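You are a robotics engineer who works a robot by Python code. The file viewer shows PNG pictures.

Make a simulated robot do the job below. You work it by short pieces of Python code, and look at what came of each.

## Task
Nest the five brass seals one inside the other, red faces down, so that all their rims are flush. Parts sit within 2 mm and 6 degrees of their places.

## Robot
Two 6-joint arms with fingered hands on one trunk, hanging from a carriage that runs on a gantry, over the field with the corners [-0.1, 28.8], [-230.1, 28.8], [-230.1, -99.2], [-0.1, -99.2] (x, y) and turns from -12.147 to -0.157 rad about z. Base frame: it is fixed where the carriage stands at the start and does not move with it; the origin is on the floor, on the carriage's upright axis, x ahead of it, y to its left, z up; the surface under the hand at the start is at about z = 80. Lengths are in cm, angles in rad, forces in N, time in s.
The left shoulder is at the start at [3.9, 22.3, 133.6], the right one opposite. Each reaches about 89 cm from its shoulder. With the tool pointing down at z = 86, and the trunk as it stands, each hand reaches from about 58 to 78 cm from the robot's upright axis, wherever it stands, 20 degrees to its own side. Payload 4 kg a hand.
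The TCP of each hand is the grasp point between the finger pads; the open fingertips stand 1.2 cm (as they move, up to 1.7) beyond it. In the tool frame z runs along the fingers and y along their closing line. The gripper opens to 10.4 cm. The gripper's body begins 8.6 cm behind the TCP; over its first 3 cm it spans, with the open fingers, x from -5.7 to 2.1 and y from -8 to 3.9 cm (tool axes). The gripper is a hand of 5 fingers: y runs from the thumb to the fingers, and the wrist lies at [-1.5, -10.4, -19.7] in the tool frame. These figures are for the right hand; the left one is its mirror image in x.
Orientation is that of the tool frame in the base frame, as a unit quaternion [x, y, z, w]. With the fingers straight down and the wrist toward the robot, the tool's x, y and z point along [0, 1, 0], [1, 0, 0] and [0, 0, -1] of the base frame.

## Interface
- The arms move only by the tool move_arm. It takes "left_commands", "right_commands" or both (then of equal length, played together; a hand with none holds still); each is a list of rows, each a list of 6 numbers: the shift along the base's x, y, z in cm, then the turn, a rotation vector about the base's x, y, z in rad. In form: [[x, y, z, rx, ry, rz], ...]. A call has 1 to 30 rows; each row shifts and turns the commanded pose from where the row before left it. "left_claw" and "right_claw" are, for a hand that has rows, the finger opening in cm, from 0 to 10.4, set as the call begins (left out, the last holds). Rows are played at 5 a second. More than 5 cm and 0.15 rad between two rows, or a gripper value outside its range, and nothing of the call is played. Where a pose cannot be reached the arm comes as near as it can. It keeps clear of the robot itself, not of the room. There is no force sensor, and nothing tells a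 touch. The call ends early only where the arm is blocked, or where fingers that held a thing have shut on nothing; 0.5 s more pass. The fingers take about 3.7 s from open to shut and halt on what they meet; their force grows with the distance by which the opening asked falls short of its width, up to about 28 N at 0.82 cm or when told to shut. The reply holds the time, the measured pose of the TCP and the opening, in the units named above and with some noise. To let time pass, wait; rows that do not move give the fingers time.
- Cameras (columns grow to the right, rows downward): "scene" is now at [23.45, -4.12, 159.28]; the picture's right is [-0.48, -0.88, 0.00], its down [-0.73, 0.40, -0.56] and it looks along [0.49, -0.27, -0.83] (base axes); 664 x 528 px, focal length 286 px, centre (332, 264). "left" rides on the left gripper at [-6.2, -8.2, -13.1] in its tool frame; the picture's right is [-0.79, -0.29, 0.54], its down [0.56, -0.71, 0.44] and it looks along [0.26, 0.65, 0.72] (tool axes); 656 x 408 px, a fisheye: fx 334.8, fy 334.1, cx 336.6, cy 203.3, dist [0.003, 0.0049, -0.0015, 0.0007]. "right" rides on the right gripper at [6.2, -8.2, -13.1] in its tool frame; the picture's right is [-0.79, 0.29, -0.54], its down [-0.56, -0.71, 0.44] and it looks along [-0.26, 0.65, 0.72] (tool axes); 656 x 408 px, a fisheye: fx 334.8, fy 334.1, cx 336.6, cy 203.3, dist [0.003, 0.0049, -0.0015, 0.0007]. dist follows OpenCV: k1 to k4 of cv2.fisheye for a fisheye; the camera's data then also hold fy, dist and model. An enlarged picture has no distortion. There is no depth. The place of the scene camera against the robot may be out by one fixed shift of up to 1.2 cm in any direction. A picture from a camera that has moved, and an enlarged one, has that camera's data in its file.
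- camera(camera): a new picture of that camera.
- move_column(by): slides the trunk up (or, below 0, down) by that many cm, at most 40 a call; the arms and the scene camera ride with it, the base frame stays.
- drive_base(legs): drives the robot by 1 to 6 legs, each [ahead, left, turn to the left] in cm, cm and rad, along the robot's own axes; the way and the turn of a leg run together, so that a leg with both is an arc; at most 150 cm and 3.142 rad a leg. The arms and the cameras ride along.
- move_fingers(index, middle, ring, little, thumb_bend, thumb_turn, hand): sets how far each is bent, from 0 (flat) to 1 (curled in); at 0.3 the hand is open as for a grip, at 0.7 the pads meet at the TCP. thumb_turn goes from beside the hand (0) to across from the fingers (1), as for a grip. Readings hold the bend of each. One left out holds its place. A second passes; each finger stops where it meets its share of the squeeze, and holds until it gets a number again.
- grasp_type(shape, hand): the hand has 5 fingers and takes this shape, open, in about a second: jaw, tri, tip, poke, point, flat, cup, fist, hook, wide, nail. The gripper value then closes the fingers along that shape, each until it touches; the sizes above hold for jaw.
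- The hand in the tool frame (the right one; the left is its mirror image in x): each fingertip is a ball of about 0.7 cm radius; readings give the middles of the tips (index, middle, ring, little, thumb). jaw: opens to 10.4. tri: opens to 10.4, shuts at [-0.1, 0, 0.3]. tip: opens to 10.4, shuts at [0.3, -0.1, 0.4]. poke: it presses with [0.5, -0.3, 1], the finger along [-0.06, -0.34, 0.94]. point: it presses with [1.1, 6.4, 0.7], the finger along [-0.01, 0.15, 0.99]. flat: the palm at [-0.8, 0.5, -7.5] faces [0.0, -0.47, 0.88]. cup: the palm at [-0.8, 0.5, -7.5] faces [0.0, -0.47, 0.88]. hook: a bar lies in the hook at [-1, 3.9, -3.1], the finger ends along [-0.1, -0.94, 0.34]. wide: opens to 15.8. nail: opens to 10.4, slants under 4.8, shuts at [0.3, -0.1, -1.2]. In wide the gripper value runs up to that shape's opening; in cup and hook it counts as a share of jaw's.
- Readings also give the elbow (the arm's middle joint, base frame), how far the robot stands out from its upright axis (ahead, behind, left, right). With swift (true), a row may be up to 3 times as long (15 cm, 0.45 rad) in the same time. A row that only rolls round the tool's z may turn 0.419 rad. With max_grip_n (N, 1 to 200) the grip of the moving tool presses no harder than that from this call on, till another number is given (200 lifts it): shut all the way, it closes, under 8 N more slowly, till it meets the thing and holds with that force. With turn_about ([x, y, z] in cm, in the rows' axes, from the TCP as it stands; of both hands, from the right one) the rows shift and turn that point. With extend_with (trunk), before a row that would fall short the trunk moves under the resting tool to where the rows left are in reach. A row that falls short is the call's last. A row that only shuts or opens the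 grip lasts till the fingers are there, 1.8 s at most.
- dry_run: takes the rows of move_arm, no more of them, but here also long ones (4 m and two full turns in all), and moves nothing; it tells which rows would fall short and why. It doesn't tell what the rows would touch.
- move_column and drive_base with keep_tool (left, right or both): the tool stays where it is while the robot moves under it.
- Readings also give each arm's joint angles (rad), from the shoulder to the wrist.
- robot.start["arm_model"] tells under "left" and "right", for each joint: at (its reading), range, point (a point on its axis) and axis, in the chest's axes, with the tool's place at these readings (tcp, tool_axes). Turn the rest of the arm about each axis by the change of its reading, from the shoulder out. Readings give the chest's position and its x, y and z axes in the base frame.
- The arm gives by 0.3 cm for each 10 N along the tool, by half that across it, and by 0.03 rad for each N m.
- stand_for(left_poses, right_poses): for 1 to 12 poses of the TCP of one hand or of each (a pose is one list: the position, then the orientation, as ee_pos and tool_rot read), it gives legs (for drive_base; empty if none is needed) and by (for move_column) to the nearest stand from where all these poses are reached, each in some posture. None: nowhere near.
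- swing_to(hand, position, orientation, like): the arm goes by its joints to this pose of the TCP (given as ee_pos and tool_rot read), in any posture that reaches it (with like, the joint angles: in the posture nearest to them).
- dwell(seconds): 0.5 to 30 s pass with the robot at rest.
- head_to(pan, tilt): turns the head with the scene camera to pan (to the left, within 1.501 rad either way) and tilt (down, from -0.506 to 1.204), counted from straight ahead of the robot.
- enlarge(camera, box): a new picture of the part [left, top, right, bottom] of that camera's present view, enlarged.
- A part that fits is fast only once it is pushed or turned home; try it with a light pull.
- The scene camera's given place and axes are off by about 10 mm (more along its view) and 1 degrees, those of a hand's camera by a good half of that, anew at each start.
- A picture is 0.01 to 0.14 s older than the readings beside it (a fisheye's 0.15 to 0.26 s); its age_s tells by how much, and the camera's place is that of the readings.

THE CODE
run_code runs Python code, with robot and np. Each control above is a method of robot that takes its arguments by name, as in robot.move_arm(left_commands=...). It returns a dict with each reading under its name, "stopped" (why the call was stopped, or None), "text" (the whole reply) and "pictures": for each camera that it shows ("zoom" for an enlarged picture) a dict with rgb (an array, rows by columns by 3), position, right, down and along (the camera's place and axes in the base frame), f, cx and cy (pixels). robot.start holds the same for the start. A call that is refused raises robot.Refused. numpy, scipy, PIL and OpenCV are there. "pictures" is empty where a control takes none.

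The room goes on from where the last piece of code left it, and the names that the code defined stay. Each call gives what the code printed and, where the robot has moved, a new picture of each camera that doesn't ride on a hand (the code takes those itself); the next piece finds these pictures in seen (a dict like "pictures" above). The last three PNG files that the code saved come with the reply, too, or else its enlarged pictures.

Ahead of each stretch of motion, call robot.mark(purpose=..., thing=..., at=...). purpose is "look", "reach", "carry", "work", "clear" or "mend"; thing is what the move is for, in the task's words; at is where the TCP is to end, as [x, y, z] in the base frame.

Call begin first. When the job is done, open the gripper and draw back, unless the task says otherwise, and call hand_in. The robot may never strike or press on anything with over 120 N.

Request:
begin()

```text
The code runs in /workdir/runs/start0.
time: 0.0
left_ee_pos: [60.54, 18.62, 110.77]
left_tool_rot: [0.707, 0.707, -0.001, 0.0]
left_grip_width: 10.4
left_shape: jaw
left_bend: [0.3, 0.3, 0.3, 0.3, 0.3, 0.98]
left_fingertips: [[-1.13, 5.82, 0.29], [0.98, 5.88, 0.39], [3.17, 5.91, -0.01], [5.54, 5.47, -1.81], [0.0, -5.87, 0.19]]
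left_joint angles: [0.686, -0.257, 0.0, 1.719, -0.262, -1.756, -0.038]
left_elbow: [27.34, 13.37, 109.77]
right_ee_pos: [52.9, -31.4, 113.21]
right_tool_rot: [0.707, 0.707, 0.001, 0.0]
right_grip_width: 10.34
right_shape: jaw
right_bend: [0.3, 0.3, 0.3, 0.3, 0.3, 0.98]
right_fingertips: [[1.09, 5.77, 0.31], [-1.0, 5.85, 0.42], [-3.13, 5.89, 0.09], [-5.57, 5.45, -1.8], [-0.01, -5.98, 0.22]]
right_joint angles: [0.569, 0.204, 0.0, 2.087, 0.223, -1.998, 0.11]
right_elbow: [24.55, -29.24, 106.44]
trunk travel left (down, up): [-50.9, 29.1]
robot x, y, heading: [-0.12, -0.13, -0.002]
stands out: [68.3, 9.4, 29.1, 37.7]
chest position: [-0.15, 0.0, 133.66]
chest axes: [[1.0, 0.0, 0.0], [0.0, 1.0, 0.0], [0.0, 0.0, 1.0]]
head pan, tilt: [-0.499, 0.977]
at 0 s; pictures: scene
```

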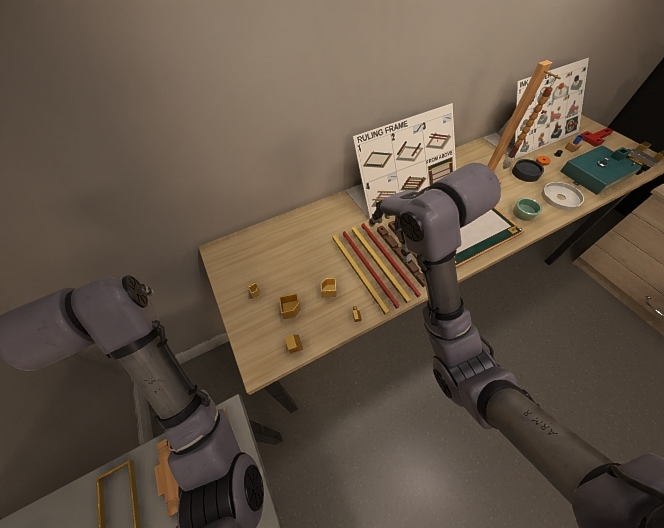

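```python
import json
print(robot.start.keys())
print(robot.start["arm_model"])
from PIL import Image
r=robot.enlarge(camera="scene", box=[235,260,385,370])
z=r['pictures']['zoom']
print({k:v for k,v in z.items() if k!='rgb'}, z['rgb'].shape)
print(r['text'])
```

```text
dict_keys(['stopped', 'text', 'time', 'left_ee_pos', 'left_tool_rot', 'left_grip_width', 'left_shape', 'left_bend', 'left_fingertips', 'left_joint angles', 'left_elbow', 'right_ee_pos', 'right_tool_rot', 'right_grip_width', 'right_shape', 'right_bend', 'right_fingertips', 'right_joint angles', 'right_elbow', 'trunk travel left (down, up)', 'robot x, y, heading', 'stands out', 'chest position', 'chest axes', 'head pan, tilt', 'pictures', 'arm_model'])
{'left': {'at': [0.68644, -0.25709, 0.0, 1.72002, -0.2618, -1.75563, -0.0384], 'range': [[-1.15192, 2.96706], [-0.40143, 2.56563], [0.0, 0.0], [0.03491, 2.51327], [-2.86234, 2.86234], [-2.00713, 2.00713], [-3.00197, 3.00197]], 'point': [[4.0, 15.24, 0.0], [4.0, 22.3, 0.0], [10.33, 19.67, -7.72], [27.43, 13.55, -23.82], [36.28, 13.16, -18.48], [50.24, 20.21, -3.13], [53.55, 20.21, -7.52]], 'axis': [[0.0, -1.0, 0.0], [0.7735, 0.0, 0.6338], [0.0, 0.0, 0.0], [-0.1612, -0.9671, 0.1967], [-0.6738, -0.0378, -0.7379], [0.031, -0.9993, 0.0229], [-0.6019, -0.0004, 0.7986]], 'slides': [False, False, False, False, False, False, False], 'tcp': [60.68, 18.71, -22.85], 'tool_axes': [[-0.0004, 1.0, 0.0002], [1.0, 0.0004, 0.0001], [0.0001, 0.0002, -1.0]]}, 'right': {'at': [0.56898, 0.20368, 0.0, 2.08724, 0.22358, -1.99893, 0.10996], 'range': [[-1.15192, 2.96706], [-0.40143, 2.56563], [0.0, 0.0], [0.03491, 2.51327], [-2.86234, 2.86234], [-2.00713, 2.00713], [-3.00197, 3.00197]], 'point': [[4.0, -15.23, 0.0], [4.0, -22.3, 0.0], [9.45, -24.39, -8.52], [24.7, -29.26, -26.76], [32.02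, -28.81, -19.47], [42.48, -32.93, -0.66], [45.79, -32.93, -5.05]], 'axis': [[0.0, -1.0, 0.0], [-0.8425, 0.0, -0.5387], [0.0, 0.0, 0.0], [-0.109, -0.9793, 0.1704], [0.4722, 0.0999, 0.8758], [0.0876, -0.994, 0.0661], [0.6019, -0.0001, -0.7985]], 'slides': [False, False, False, False, False, False, False], 'tcp': [52.93, -31.43, -20.39], 'tool_axes': [[0.0, 1.0, 0.0], [1.0, 0.0, 0.0002], [0.0002, 0.0, -1.0]]}}
{'position': array([ 23.45,  -4.12, 159.28]), 'right': array([-0.4783, -0.8782,  0.    ]), 'down': array([-0.7279,  0.3964, -0.5595]), 'along': array([ 0.4913, -0.2676, -0.8288]), 'f': 1267.4, 'cx': 429.4, 'cy': 38.2, 'age_s': 0.103} (528, 664, 3)
4.43 times; it has an f, cx and cy of its own
at 0 s; pictures: 002_zoom.png
```

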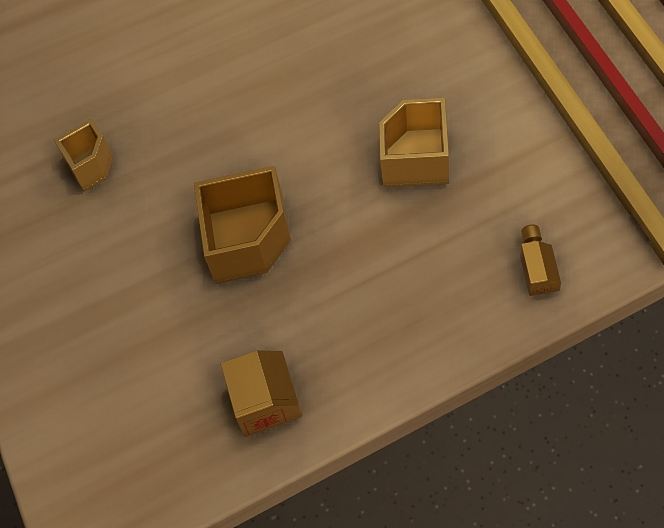

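```python
import cv2
def zoom(cam, cx, cy, w, name=None, ar=None):
    if ar is None: ar = 528/664 if cam=='scene' else 408/656
    h=w*ar
    r=robot.enlarge(camera=cam, box=[cx-w/2,cy-h/2,cx+w/2,cy+h/2])
    z=r['pictures']['zoom']
    if name: Image.fromarray(z['rgb']).save(name)
    return z
Z={}
Z['A']=zoom('scene',275,300,110)
Z['B']=zoom('scene',335,300,110)
Z['C']=zoom('scene',310,330,110)
for k in Z: print(k,{a:b for a,b in Z[k].items() if a!='rgb'})
def crop(z,x0,y0,x1,y1,s,name=None,grid=True):
    im=z['rgb'][y0:y1,x0:x1]
    im=cv2.resize(im,None,fx=s,fy=s,interpolation=cv2.INTER_CUBIC)
    if name: Image.fromarray(im).save(name)
    return im
for k in Z: Image.fromarray(cv2.resize(Z[k]['rgb'],None,fx=2,fy=2,interpolation=cv2.INTER_CUBIC)).save(k+'.png')
```

```text
A {'position': array([ 23.45,  -4.12, 159.28]), 'right': array([-0.4783, -0.8782,  0.    ]), 'down': array([-0.7279,  0.3964, -0.5595]), 'along': array([ 0.4913, -0.2676, -0.8288]), 'f': 1728.3, 'cx': 676.1, 'cy': 46.7, 'age_s': 0.103}
B {'position': array([ 23.45,  -4.12, 159.28]), 'right': array([-0.4783, -0.8782,  0.    ]), 'down': array([-0.7279,  0.3964, -0.5595]), 'along': array([ 0.4913, -0.2676, -0.8288]), 'f': 1728.3, 'cx': 313.9, 'cy': 46.7, 'age_s': 0.103}
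C {'position': array([ 23.45,  -4.12, 159.28]), 'right': array([-0.4783, -0.8782,  0.    ]), 'down': array([-0.7279,  0.3964, -0.5595]), 'along': array([ 0.4913, -0.2676, -0.8288]), 'f': 1728.3, 'cx': 464.8, 'cy': -134.4, 'age_s': 0.103}
at 0 s; pictures: A.png, B.png, C.png
```

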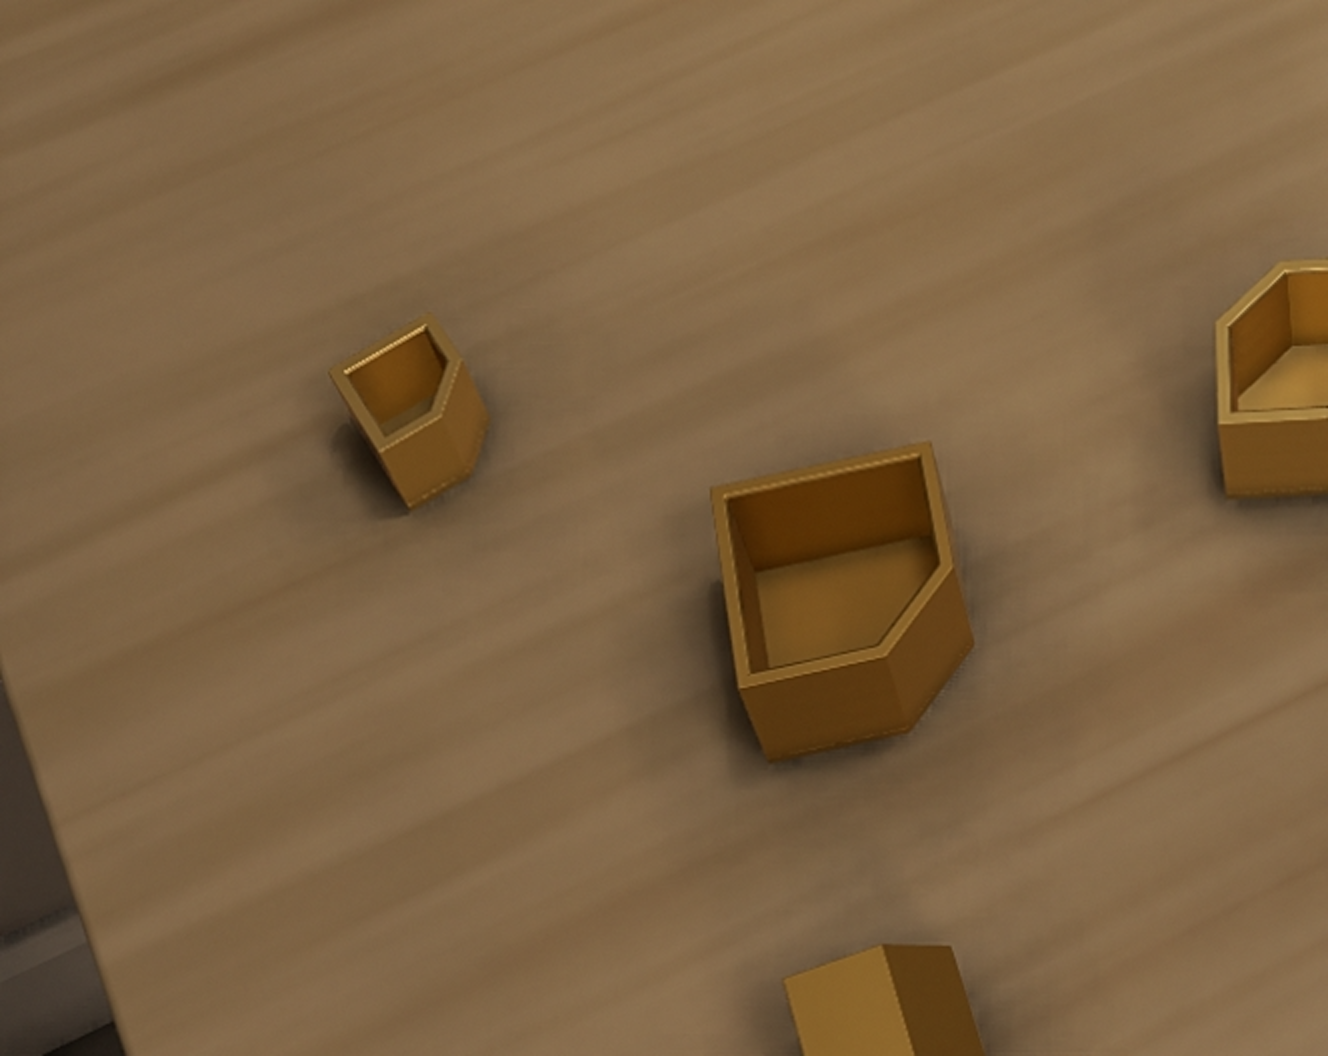

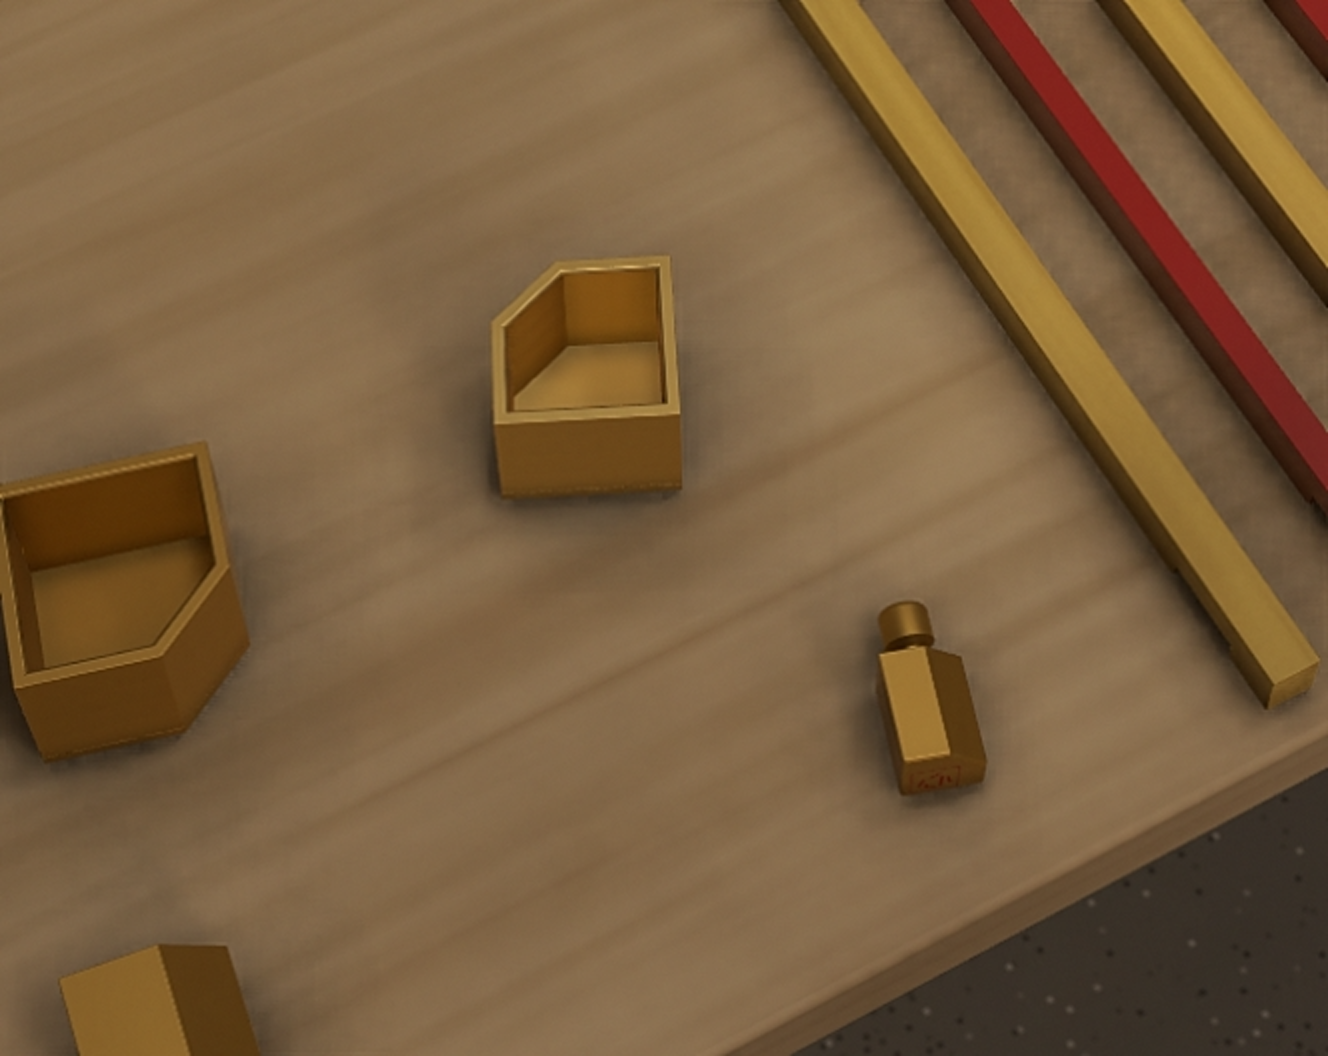

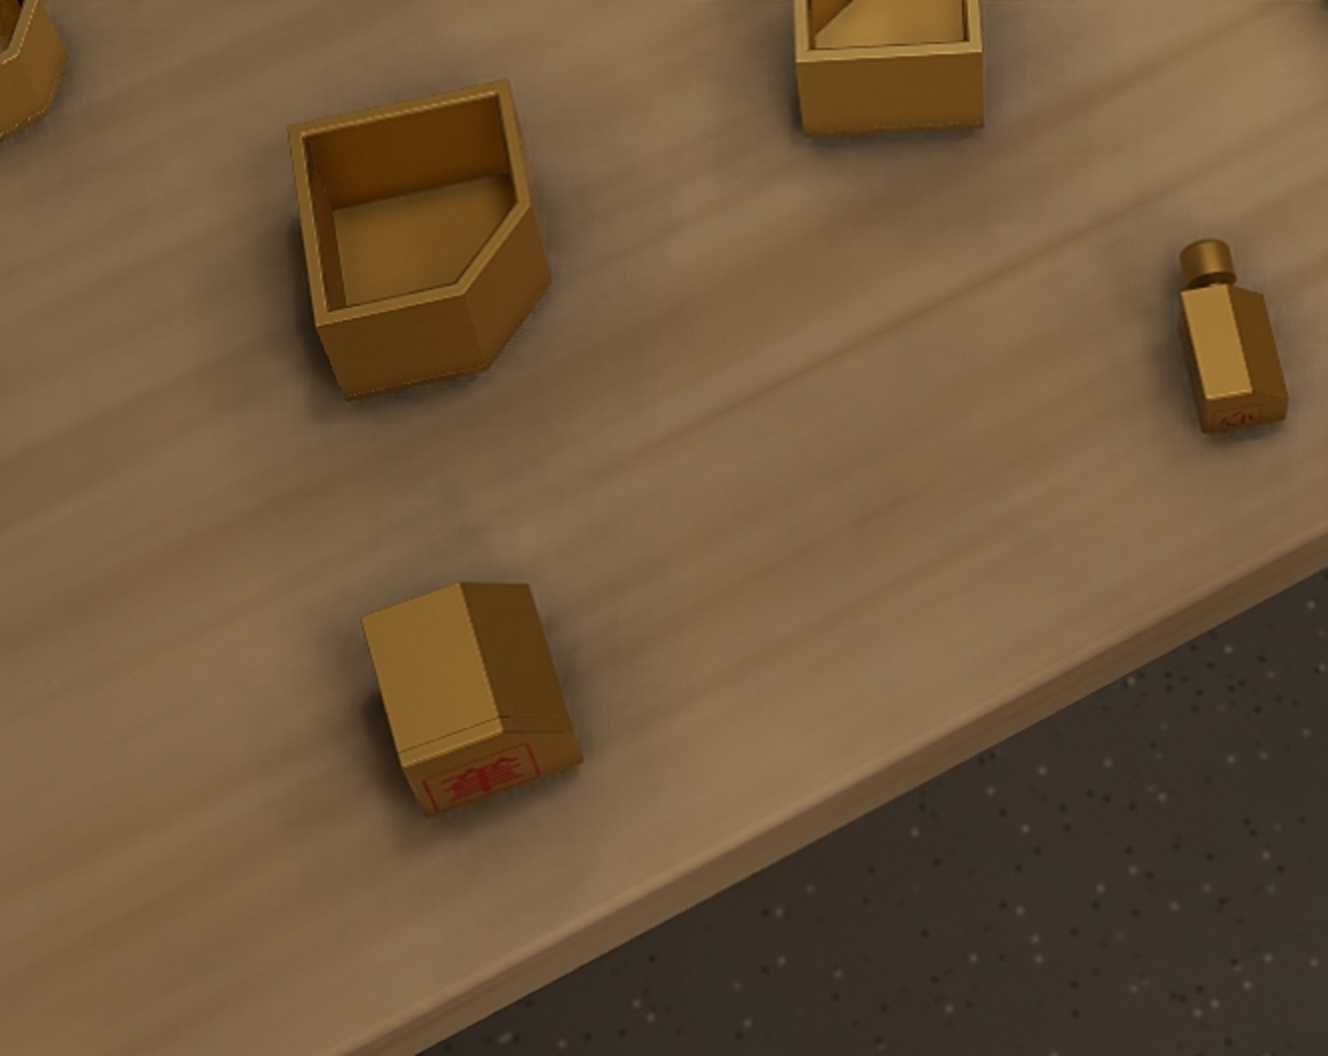

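```python
def ray(p,u,v):
    if p.get('model') or p.get('dist') is not None:
        K=np.array([[p['f'],0,p['cx']],[0,p.get('fy',p['f']),p['cy']],[0,0,1]])
        x,y=cv2.fisheye.undistortPoints(np.array([[[u,v]]],float),K,np.array(p['dist'],float))[0,0]
    else:
        x=(u-p['cx'])/p['f']; y=(v-p['cy'])/p['f']
    d=x*np.array(p['right'])+y*np.array(p['down'])+np.array(p['along'])
    return np.array(p['position'],float), d/np.linalg.norm(d)
def onz(p,u,v,z):
    o,d=ray(p,u,v); return o+d*(z-o[2])/d[2]
def proj(p,P):
    P=np.atleast_2d(P)-np.array(p['position'])
    R=np.array([p['right'],p['down'],p['along']])
    c=P@R.T
    if p.get('dist') is not None:
        r=np.hypot(c[:,0],c[:,1]); th=np.arctan2(r,c[:,2]); k=p['dist']
        td=th*(1+k[0]*th**2+k[1]*th**4+k[2]*th**6+k[3]*th**8)
        s=td/np.maximum(r,1e-9)
        return np.c_[p['cx']+p['f']*s*c[:,0], p['cy']+p.get('fy',p['f'])*s*c[:,1]]
    return np.c_[p['cx']+p['f']*c[:,0]/c[:,2], p['cy']+p['f']*c[:,1]/c[:,2]]
for nm,k,pts in [('S1 bottom','A',[(768,762),(910,732),(975,645)]),('S4 bottom','A',[(410,510),(470,477),(490,420)]),('S2 bottom','B',[(502,497),(682,489)]),('S5 b','B',[(903,796),(985,782)]),('S3 b','C',[(428,818),(583,762)])]:
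    print(nm,[onz(Z[k],u/2,v/2,80).round(2).tolist() for u,v in pts])
for nm,k,pts in [('S1 top','A',[(711,488),(931,441),(955,567),(888,655),(741,688)]),('S4 top','A',[(329,371),(432,314),(462,361),(443,416),(380,452)]),('S2 top','B',[(492,322),(556,262),(669,256),(680,414),(495,423)])]:
    print(nm,[onz(Z[k],u/2,v/2,84).round(2).tolist() for u,v in pts])
L0=robot.camera(camera='left')['pictures']['left']; R0=robot.camera(camera='right')['pictures']['right']
print({a:b for a,b in L0.items() if a!='rgb'});print({a:b for a,b in R0.items() if a!='rgb'})
Image.fromarray(cv2.resize(L0['rgb'],None,fx=2,fy=2)).save('L.png');Image.fromarray(cv2.resize(R0['rgb'],None,fx=2,fy=2)).save('R.png')
S0=robot.start['pictures']['scene']
for u,v in [(199,246),(248,394),(420,303),(664,178),(240,395),(345,192),(333,237),(386,314)]:
    print(u,v,onz(S0,u,v,80).round(1))
```

```text
S1 bottom [[59.95, -7.72, 80.0], [59.0, -11.1, 80.0], [60.35, -13.49, 80.0]]
S4 bottom [[70.68, -2.39, 80.0], [70.85, -4.07, 80.0], [72.17, -5.12, 80.0]]
S2 bottom [[61.02, -20.91, 80.0], [59.01, -25.08, 80.0]]
S5 b [[49.13, -25.73, 80.0], [48.48, -27.68, 80.0]]
S3 b [[49.64, -5.35, 80.0], [49.1, -9.0, 80.0]]
S1 top [[65.36, -9.13, 84.0], [63.97, -14.39, 84.0], [60.57, -13.46, 84.0], [59.24, -11.1, 84.0], [60.12, -7.71, 84.0]]
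S4 top [[72.94, -2.04, 84.0], [73.27, -4.86, 84.0], [71.63, -5.05, 84.0], [70.38, -4.09, 84.0], [70.16, -2.38, 84.0]]
S2 top [[63.62, -22.11, 84.0], [64.4, -24.35, 84.0], [63.19, -26.96, 84.0], [59.06, -24.98, 84.0], [61.02, -20.85, 84.0]]
{'position': array([ 52.38,  12.57, 123.86]), 'right': array([-0.2882, -0.7895, -0.542 ]), 'down': array([-0.7067,  0.5573, -0.436 ]), 'along': array([ 0.6463,  0.2574, -0.7184]), 'f': 334.8, 'cx': 336.6, 'cy': 203.3, 'fy': 334.1, 'dist': array([ 0.003 ,  0.0049, -0.0015,  0.0007]), 'model': 'fisheye', 'age_s': 0.197}
{'position': array([ 44.72, -25.39, 126.22]), 'right': array([ 0.2888, -0.7887,  0.5427]), 'down': array([-0.7059, -0.5583, -0.4359]), 'along': array([ 0.6468, -0.2572, -0.7179]), 'f': 334.8, 'cx': 336.6, 'cy': 203.3, 'fy': 334.1, 'dist': array([ 0.003 ,  0.0049, -0.0015,  0.0007]), 'model': 'fisheye', 'age_s': 0.24}
199 246 [99.3  7.4 80. ]
248 394 [45.5  8.3 80. ]
420 303 [ 44.9 -46.5  80. ]
664 178 [  42.1 -172.7   80. ]
240 395 [46.2 10.2 80. ]
345 192 [ 98.6 -51.   80. ]
333 237 [ 80.5 -35.6  80. ]
386 314 [ 46.9 -35.3  80. ]
at 0 s; pictures: L.png, R.png
```

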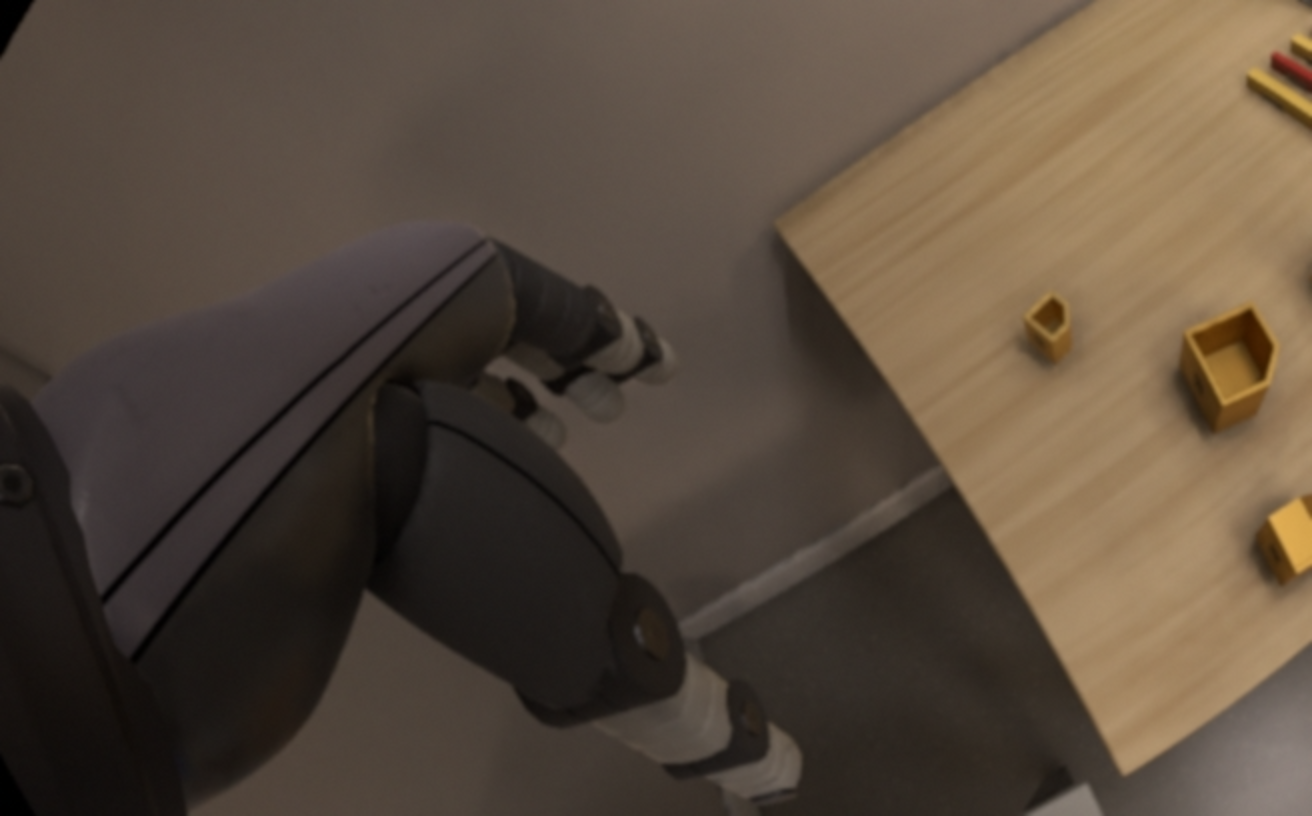

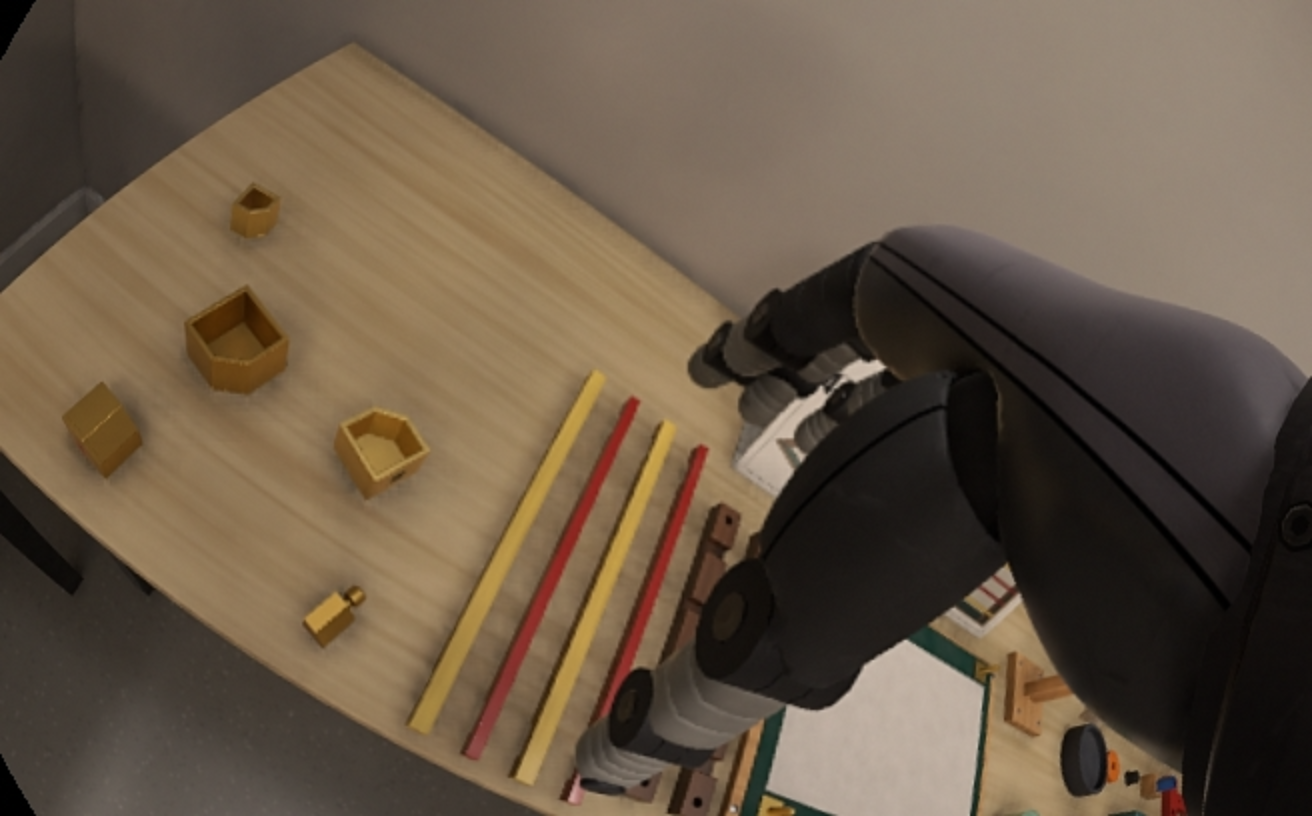

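```python
ZR={}
for k,(u,v) in dict(s1=(118,170),s2=(190,225),s3=(55,214),s4=(127,105),s5=(167,308)).items():
    ZR[k]=zoom('right',u,v,108)
    print(k,{a:b for a,b in ZR[k].items() if a!='rgb'},ZR[k]['rgb'].shape)
ZL={}
for k,(u,v) in dict(s1=(602,183),s3=(602,268),s4=(524,163)).items():
    ZL[k]=zoom('left',u,v,108)
    print(k,{a:b for a,b in ZL[k].items() if a!='rgb'})
Image.fromarray(np.vstack([np.hstack([ZR['s1']['rgb'],ZR['s2']['rgb']]),np.hstack([ZR['s3']['rgb'],ZR['s4']['rgb']])])).save('a.png')
Image.fromarray(np.vstack([np.hstack([ZR['s5']['rgb'],ZL['s1']['rgb']]),np.hstack([ZL['s3']['rgb'],ZL['s4']['rgb']])])).save('b.png')
```

```text
s1 {'position': array([ 44.72, -25.39, 126.22]), 'right': array([ 0.2888, -0.7887,  0.5427]), 'down': array([-0.7059, -0.5583, -0.4359]), 'along': array([ 0.6468, -0.2572, -0.7179]), 'f': 1220.6, 'cx': 1308.6, 'cy': 487.9, 'age_s': 0.24} (656, 656, 3)
s2 {'position': array([ 44.72, -25.39, 126.22]), 'right': array([ 0.2888, -0.7887,  0.5427]), 'down': array([-0.7059, -0.5583, -0.4359]), 'along': array([ 0.6468, -0.2572, -0.7179]), 'f': 1618.9, 'cx': 1115.1, 'cy': 206.7, 'age_s': 0.24} (656, 656, 3)
s3 {'position': array([ 44.72, -25.39, 126.22]), 'right': array([ 0.2888, -0.7887,  0.5427]), 'down': array([-0.7059, -0.5583, -0.4359]), 'along': array([ 0.6468, -0.2572, -0.7179]), 'f': 873.5, 'cx': 1359.8, 'cy': 284.1, 'age_s': 0.24} (656, 656, 3)
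s4 {'position': array([ 44.72, -25.39, 126.22]), 'right': array([ 0.2888, -0.7887,  0.5427]), 'down': array([-0.7059, -0.5583, -0.4359]), 'along': array([ 0.6468, -0.2572, -0.7179]), 'f': 1159.8, 'cx': 1245.0, 'cy': 762.9, 'age_s': 0.24} (656, 656, 3)
s5 {'position': array([ 44.72, -25.39, 126.22]), 'right': array([ 0.2888, -0.7887,  0.5427]), 'down': array([-0.7059, -0.5583, -0.4359]), 'along': array([ 0.6468, -0.2572, -0.7179]), 'f': 1365.8, 'cx': 1155.0, 'cy': -184.1, 'age_s': 0.24} (656, 656, 3)
s1 {'position': array([ 52.38,  12.57, 123.86]), 'right': array([-0.2882, -0.7895, -0.542 ]), 'down': array([-0.7067,  0.5573, -0.436 ]), 'along': array([ 0.6463,  0.2574, -0.7184]), 'f': 960.9, 'cx': -701.7, 'cy': 414.8, 'age_s': 0.197}
s3 {'position': array([ 52.38,  12.57, 123.86]), 'right': array([-0.2882, -0.7895, -0.542 ]), 'down': array([-0.7067,  0.5573, -0.436 ]), 'along': array([ 0.6463,  0.2574, -0.7184]), 'f': 900.2, 'cx': -659.0, 'cy': 76.4, 'age_s': 0.197}
s4 {'position': array([ 52.38,  12.57, 123.86]), 'right': array([-0.2882, -0.7895, -0.542 ]), 'down': array([-0.7067,  0.5573, -0.436 ]), 'along': array([ 0.6463,  0.2574, -0.7184]), 'f': 1386.5, 'cx': -583.7, 'cy': 532.6, 'age_s': 0.197}
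at 0 s; pictures: a.png, b.png
```

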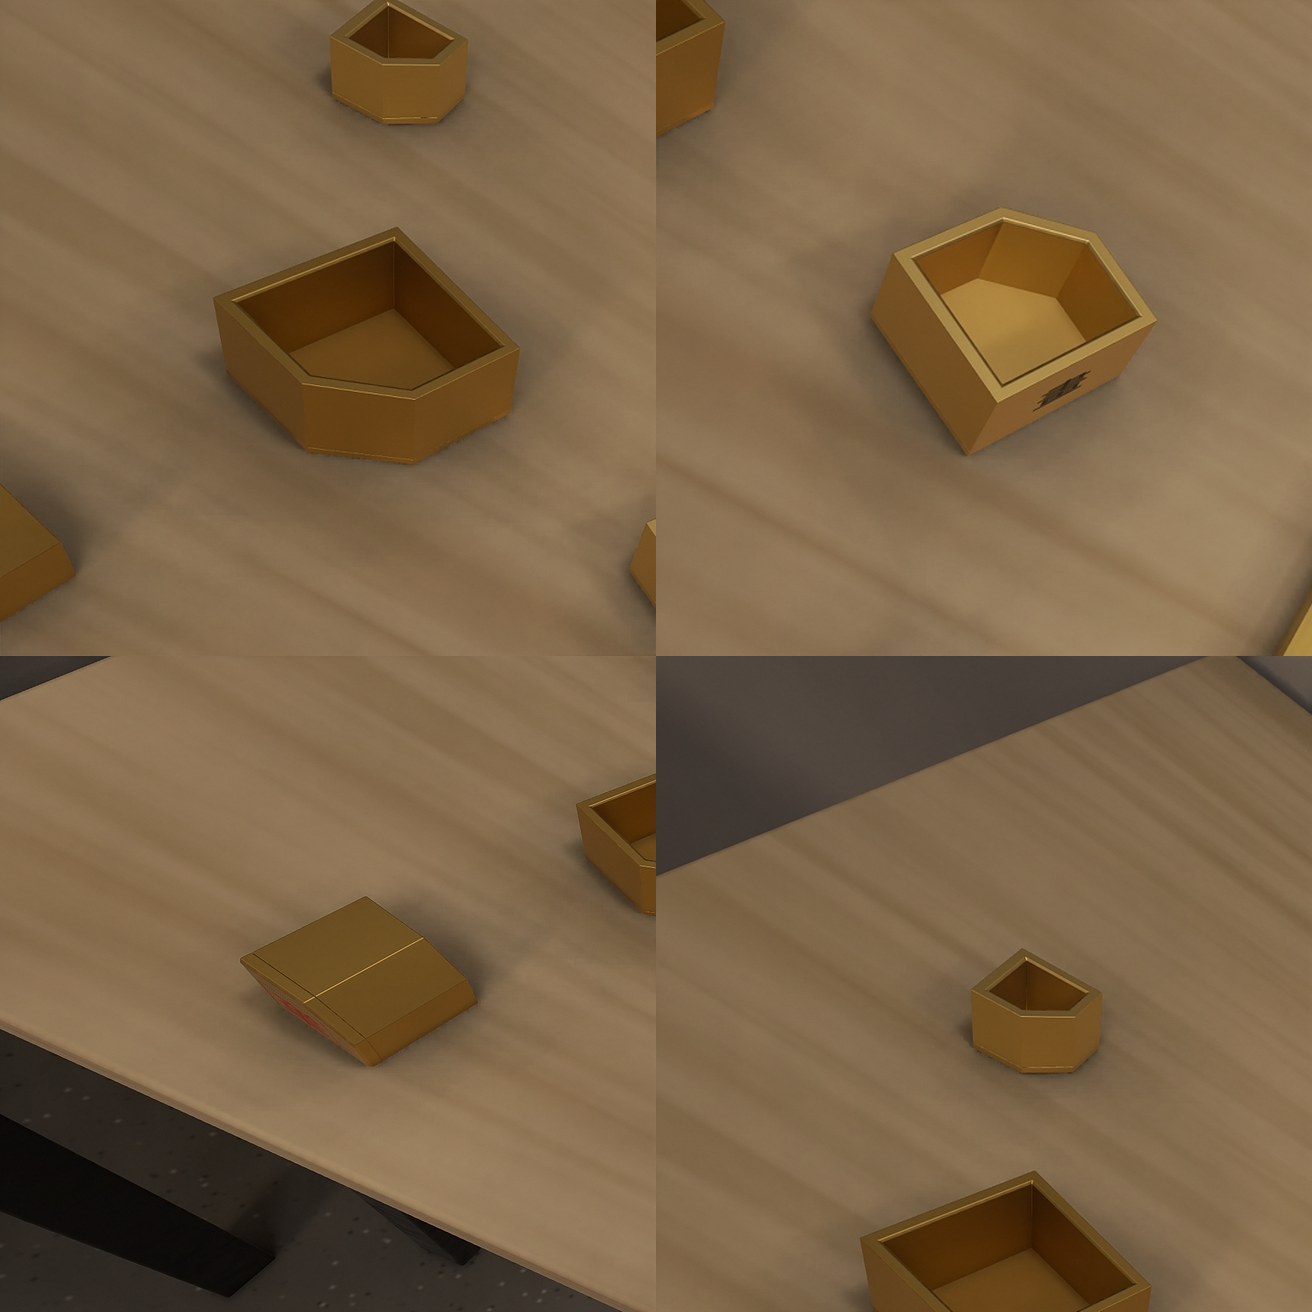

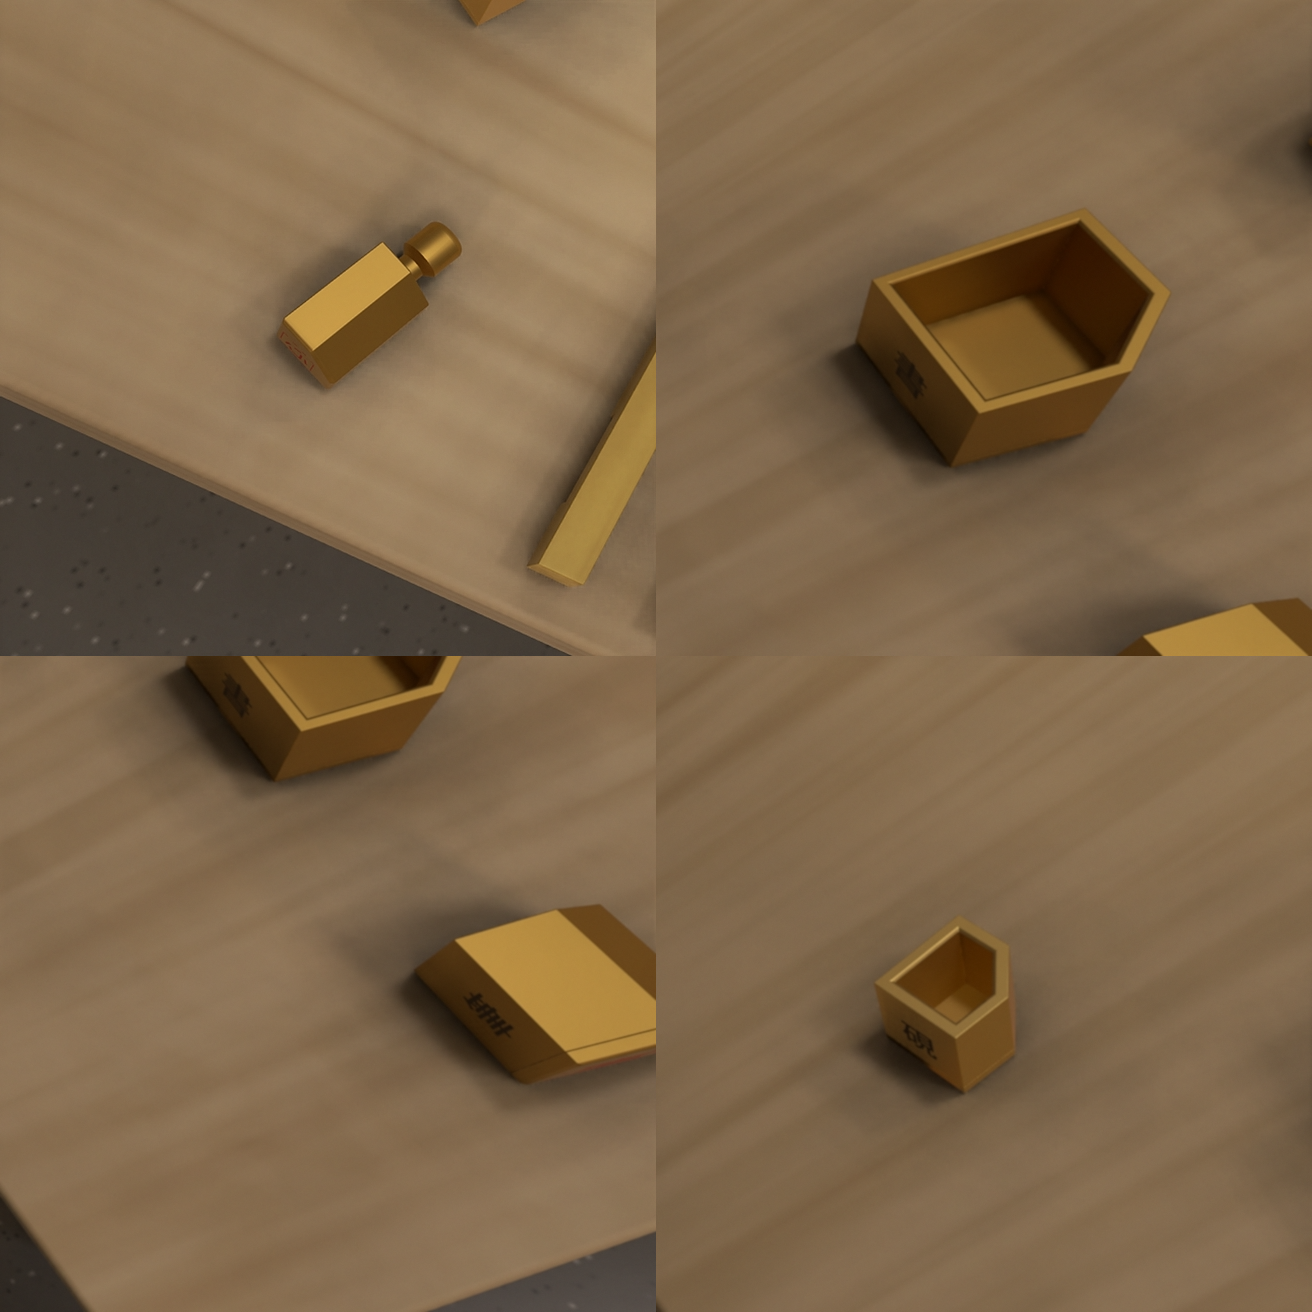

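```python
from scipy.spatial.transform import Rotation as Rot
from scipy.optimize import least_squares
np.set_printoptions(suppress=True,precision=3,linewidth=160)
def poly(a,c): 
    return np.array([[-a/2,-a/2],[a/2,-a/2],[a/2,a/2-c],[a/2-c,a/2],[-a/2,a/2]])
obs=[]
def add(cam,pic,s,top,bot,sc=1,off=(0,0)):
    for lvl,d in ((1,top),(0,bot)):
        for i,(u,v) in d.items():
            obs.append((cam,pic,s,lvl,i,((u+.5)/sc-.5-off[0],(v+.5)/sc-.5-off[1])))
add('scene',Z['A'],1,{0:(711,488),4:(931,441),3:(955,567),2:(888,655),1:(741,688)},{1:(768,762),2:(910,732),3:(975,645)},2)
add('scene',Z['A'],4,{0:(329,371),4:(432,314),3:(462,361),2:(443,416),1:(380,452)},{1:(410,510),2:(470,477),3:(490,420)},2)
add('scene',Z['B'],2,{0:(680,414),1:(669,256),2:(556,262),3:(492,322),4:(495,423)},{0:(682,489),4:(502,497)},2)
add('right',ZR['s1'],1,{0:(397,227),1:(213,298),2:(302,385),3:(415,393),4:(520,348)},{1:(227,372),2:(307,452),3:(413,464),4:(511,416)})
add('right',ZR['s2'],2,{0:(998,403),1:(1157,320),2:(1095,233),3:(1002,207),4:(894,254)},{0:(968,455),4:(871,318),1:(1118,378)},1,(656,0))
add('right',ZR['s4'],4,{0:(1023,949),1:(971,991),2:(1021,1016),3:(1075,1016),4:(1103,989)},{1:(974,1047),2:(1022,1073),3:(1073,1072),4:(1101,1044)},1,(656,656))
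add('left',ZL['s1'],1,{0:(874,281),1:(979,412),2:(1131,372),3:(1170,292),4:(1086,208)},{0:(857,343),1:(953,466),2:(1084,433)},1,(656,0))
add('left',ZL['s4'],4,{0:(875,987),1:(957,1037),2:(1009,999),3:(1008,946),4:(960,916)},{1:(964,1093),2:(1015,1055),0:(886,1043)},1,(656,656))
add('scene',Z['C'],3,{1:(361,618),2:(461,582),3:(529,585)},{0:(428,818),1:(403,767),2:(503,731),4:(583,762)},2)
add('right',ZR['s3'],3,{1:(366,896),2:(424,938),3:(467,979),4:(477,1003)},{1:(240,959),2:(305,1003),3:(356,1044),4:(372,1066)},1,(0,656))
add('left',ZL['s3'],3,{0:(415,972),1:(457,940),2:(557,910),3:(601,905)},{0:(522,1083),1:(579,1064)},1,(0,656))
add('scene',Z['B'],5,{1:(880,654),2:(927,647),3:(963,657)},{0:(903,796),1:(901,762),2:(949,756),3:(986,763),4:(985,782)},2)
add('right',ZR['s5'],5,{1:(383,242),2:(411,274),3:(429,304)},{1:(285,320),2:(314,352),3:(331,385),0:(278,338)})
def corr(p,e):
    # e: 3 shift (camera axes), 3 rotvec (camera axes)
    R=np.array([p['right'],p['down'],p['along']]).T
    q=dict(p); q['position']=np.array(p['position'])+R@e[:3]
    R2=R@Rot.from_rotvec(e[3:6]).as_matrix()
    q['right'],q['down'],q['along']=R2.T
    return q
RL=np.array([[0,0,1],[0,-1,0],[1,0,0]],float) # lying: local x up, y -> -Y, z -> +X
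def spose(s,x,y,yaw,a,zt):
    Rz=Rot.from_euler('z',yaw).as_matrix()
    if s in (3,5): return Rz@RL,np.array([x,y,zt+a/2])
    return Rz,np.array([x,y,zt])
x0=np.r_[np.zeros(18),80, 62,-11,2.88,5.44,1.9,4, 62,-24,-0.45,4.57,1.7,3.8, 49.4,-7.2,-0.15,3.7,1.4,3.6, 71.7,-3.6,3.26,2.83,1.1,3.3, 48.8,-26.7,-0.32,2,0.8,3]
ci={'scene':0,'right':6,'left':12}
def res(x):
    r=[]
    for cam,pic,s,lvl,i,uv in obs:
        X,Y,yaw,a,c,h=x[19+6*(s-1):25+6*(s-1)]
        R,t=spose(s,X,Y,yaw,a,x[18])
        P=R@np.r_[poly(a,c)[i],h*lvl]+t
        r+=list(proj(corr(pic,x[ci[cam]:ci[cam]+6]),P)[0]-uv)
    r+=list(x[0:3]/1.0)+list(x[3:6]/0.012)+list(x[6:9]/0.35)+list(x[9:12]/0.007)+list(x[12:15]/0.35)+list(x[15:18]/0.007)+[(x[18]-80)/0.5]
    return np.array(r)
sol=least_squares(res,x0,loss='soft_l1')
x=sol.x;print(x[:18].reshape(3,6),x[18]);print(x[19:].reshape(5,6));print(np.std(res(x)[:-19]),np.abs(res(x)).max())
BA0=x.copy()
cov=np.linalg.inv(sol.jac.T@sol.jac);print(np.sqrt(np.diag(cov))[18:])
```

```text
[[-1.093 -1.277 -1.034  0.    -0.023  0.003]
 [-0.224  0.08  -0.362  0.002 -0.002 -0.003]
 [ 0.229 -0.286  0.175 -0.008  0.001  0.004]] 79.891891024672
[[ 64.579  -8.665   2.879   5.532   1.999   4.538]
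 [ 64.838 -21.827  -0.439   4.663   1.703   4.155]
 [ 51.83   -4.797  -0.142   3.819   1.47    3.665]
 [ 75.394  -0.967   3.278   2.978   1.229   3.248]
 [ 51.327 -24.678  -0.32    2.095   0.951   2.886]]
1.0828409659634666 6.414686113269568
[0.431 0.383 0.341 0.006 0.058 0.026 0.055 0.389 0.369 0.006 0.05  0.027 0.067 0.344 0.331 0.006 0.042 0.026 0.041 0.452 0.367 0.008 0.034 0.022 0.05  0.35
 0.372 0.009 0.037 0.033 0.037]
at 0 s; pictures: none, as the robot has not moved
```

```python
def edges(a,c,h,R,t,campos):
    V=poly(a,c); cl=R.T@(np.array(campos)-t); E=[]
    vis=[]
    for i in range(5):
        p,q=V[i],V[(i+1)%5]; n=np.array([q[1]-p[1],p[0]-q[0]]); n/=np.linalg.norm(n)
        vis.append(n@(cl[:2]-p)>0)
    top=cl[2]>h; bot=cl[2]<0
    for i in range(5):
        p,q=V[i],V[(i+1)%5]
        if vis[i] or top: E.append(('t%d'%i,np.r_[p,h],np.r_[q,h]))
        if vis[i] or bot: E.append(('b%d'%i,np.r_[p,0],np.r_[q,0]))
        if vis[i] or vis[i-1]: E.append(('v%d'%i,np.r_[p,0],np.r_[p,h]))
    return E
def overlay(pic,items,sc=3,pad=30,size=None,pts=None):
    allp=[]
    segs=[]
    for (a,c,h,R,t) in items:
        for n,p,q in edges(a,c,h,R,t,pic['position']):
            uv=proj(pic,np.array([R@(p+(q-p)*s)+t for s in np.linspace(0,1,5)])); segs.append(uv); allp+=list(uv)
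    allp=np.array(allp); H,W=pic['rgb'].shape[:2]
    lo=allp.min(0)-pad; hi=allp.max(0)+pad; m=(lo+hi)/2; w=max(hi-lo)
    if size: sc=size/w
    else: size=int(w*sc)
    M=np.array([[sc,0,size/2-sc*m[0]],[0,sc,size/2-sc*m[1]]])
    im=cv2.warpAffine(pic['rgb'],M,(size,size),flags=cv2.INTER_CUBIC)
    im=np.clip(im.astype(float)*1.4,0,255).astype(np.uint8)
    for uv in segs:
        q=(uv@M[:,:2].T+M[:,2])
        cv2.polylines(im,[np.round(q*16).astype(np.int32)],False,(0,255,255),1,cv2.LINE_AA,4)
    if pts is not None:
        for q in proj(pic,pts)@M[:,:2].T+M[:,2]: cv2.circle(im,(int(q[0]),int(q[1])),3,(255,0,255),-1)
    return im
def tile(ims,n,name):
    while len(ims)%n: ims=ims+[np.zeros_like(ims[0])]
    Image.fromarray(np.vstack([np.hstack(ims[i:i+n]) for i in range(0,len(ims),n)])).save(name)
def item(x,s):
    X,Y,yaw,a,c,h=x[19+6*(s-1):25+6*(s-1)]; R,t=spose(s,X,Y,yaw,a,x[18]); return (a,c,h,R,t)
views=[]
for o in obs:
    if not any(v[1] is o[1] and v[2]==o[2] for v in views): views.append(o[:3])
ims=[overlay(corr(p,x[ci[c]:ci[c]+6]),[item(x,s)],size=520,pad=12) for c,p,s in views]
tile(ims[:6],3,'a.png');tile(ims[6:],4,'b.png')
```

```text
at 0 s; pictures: a.png
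```

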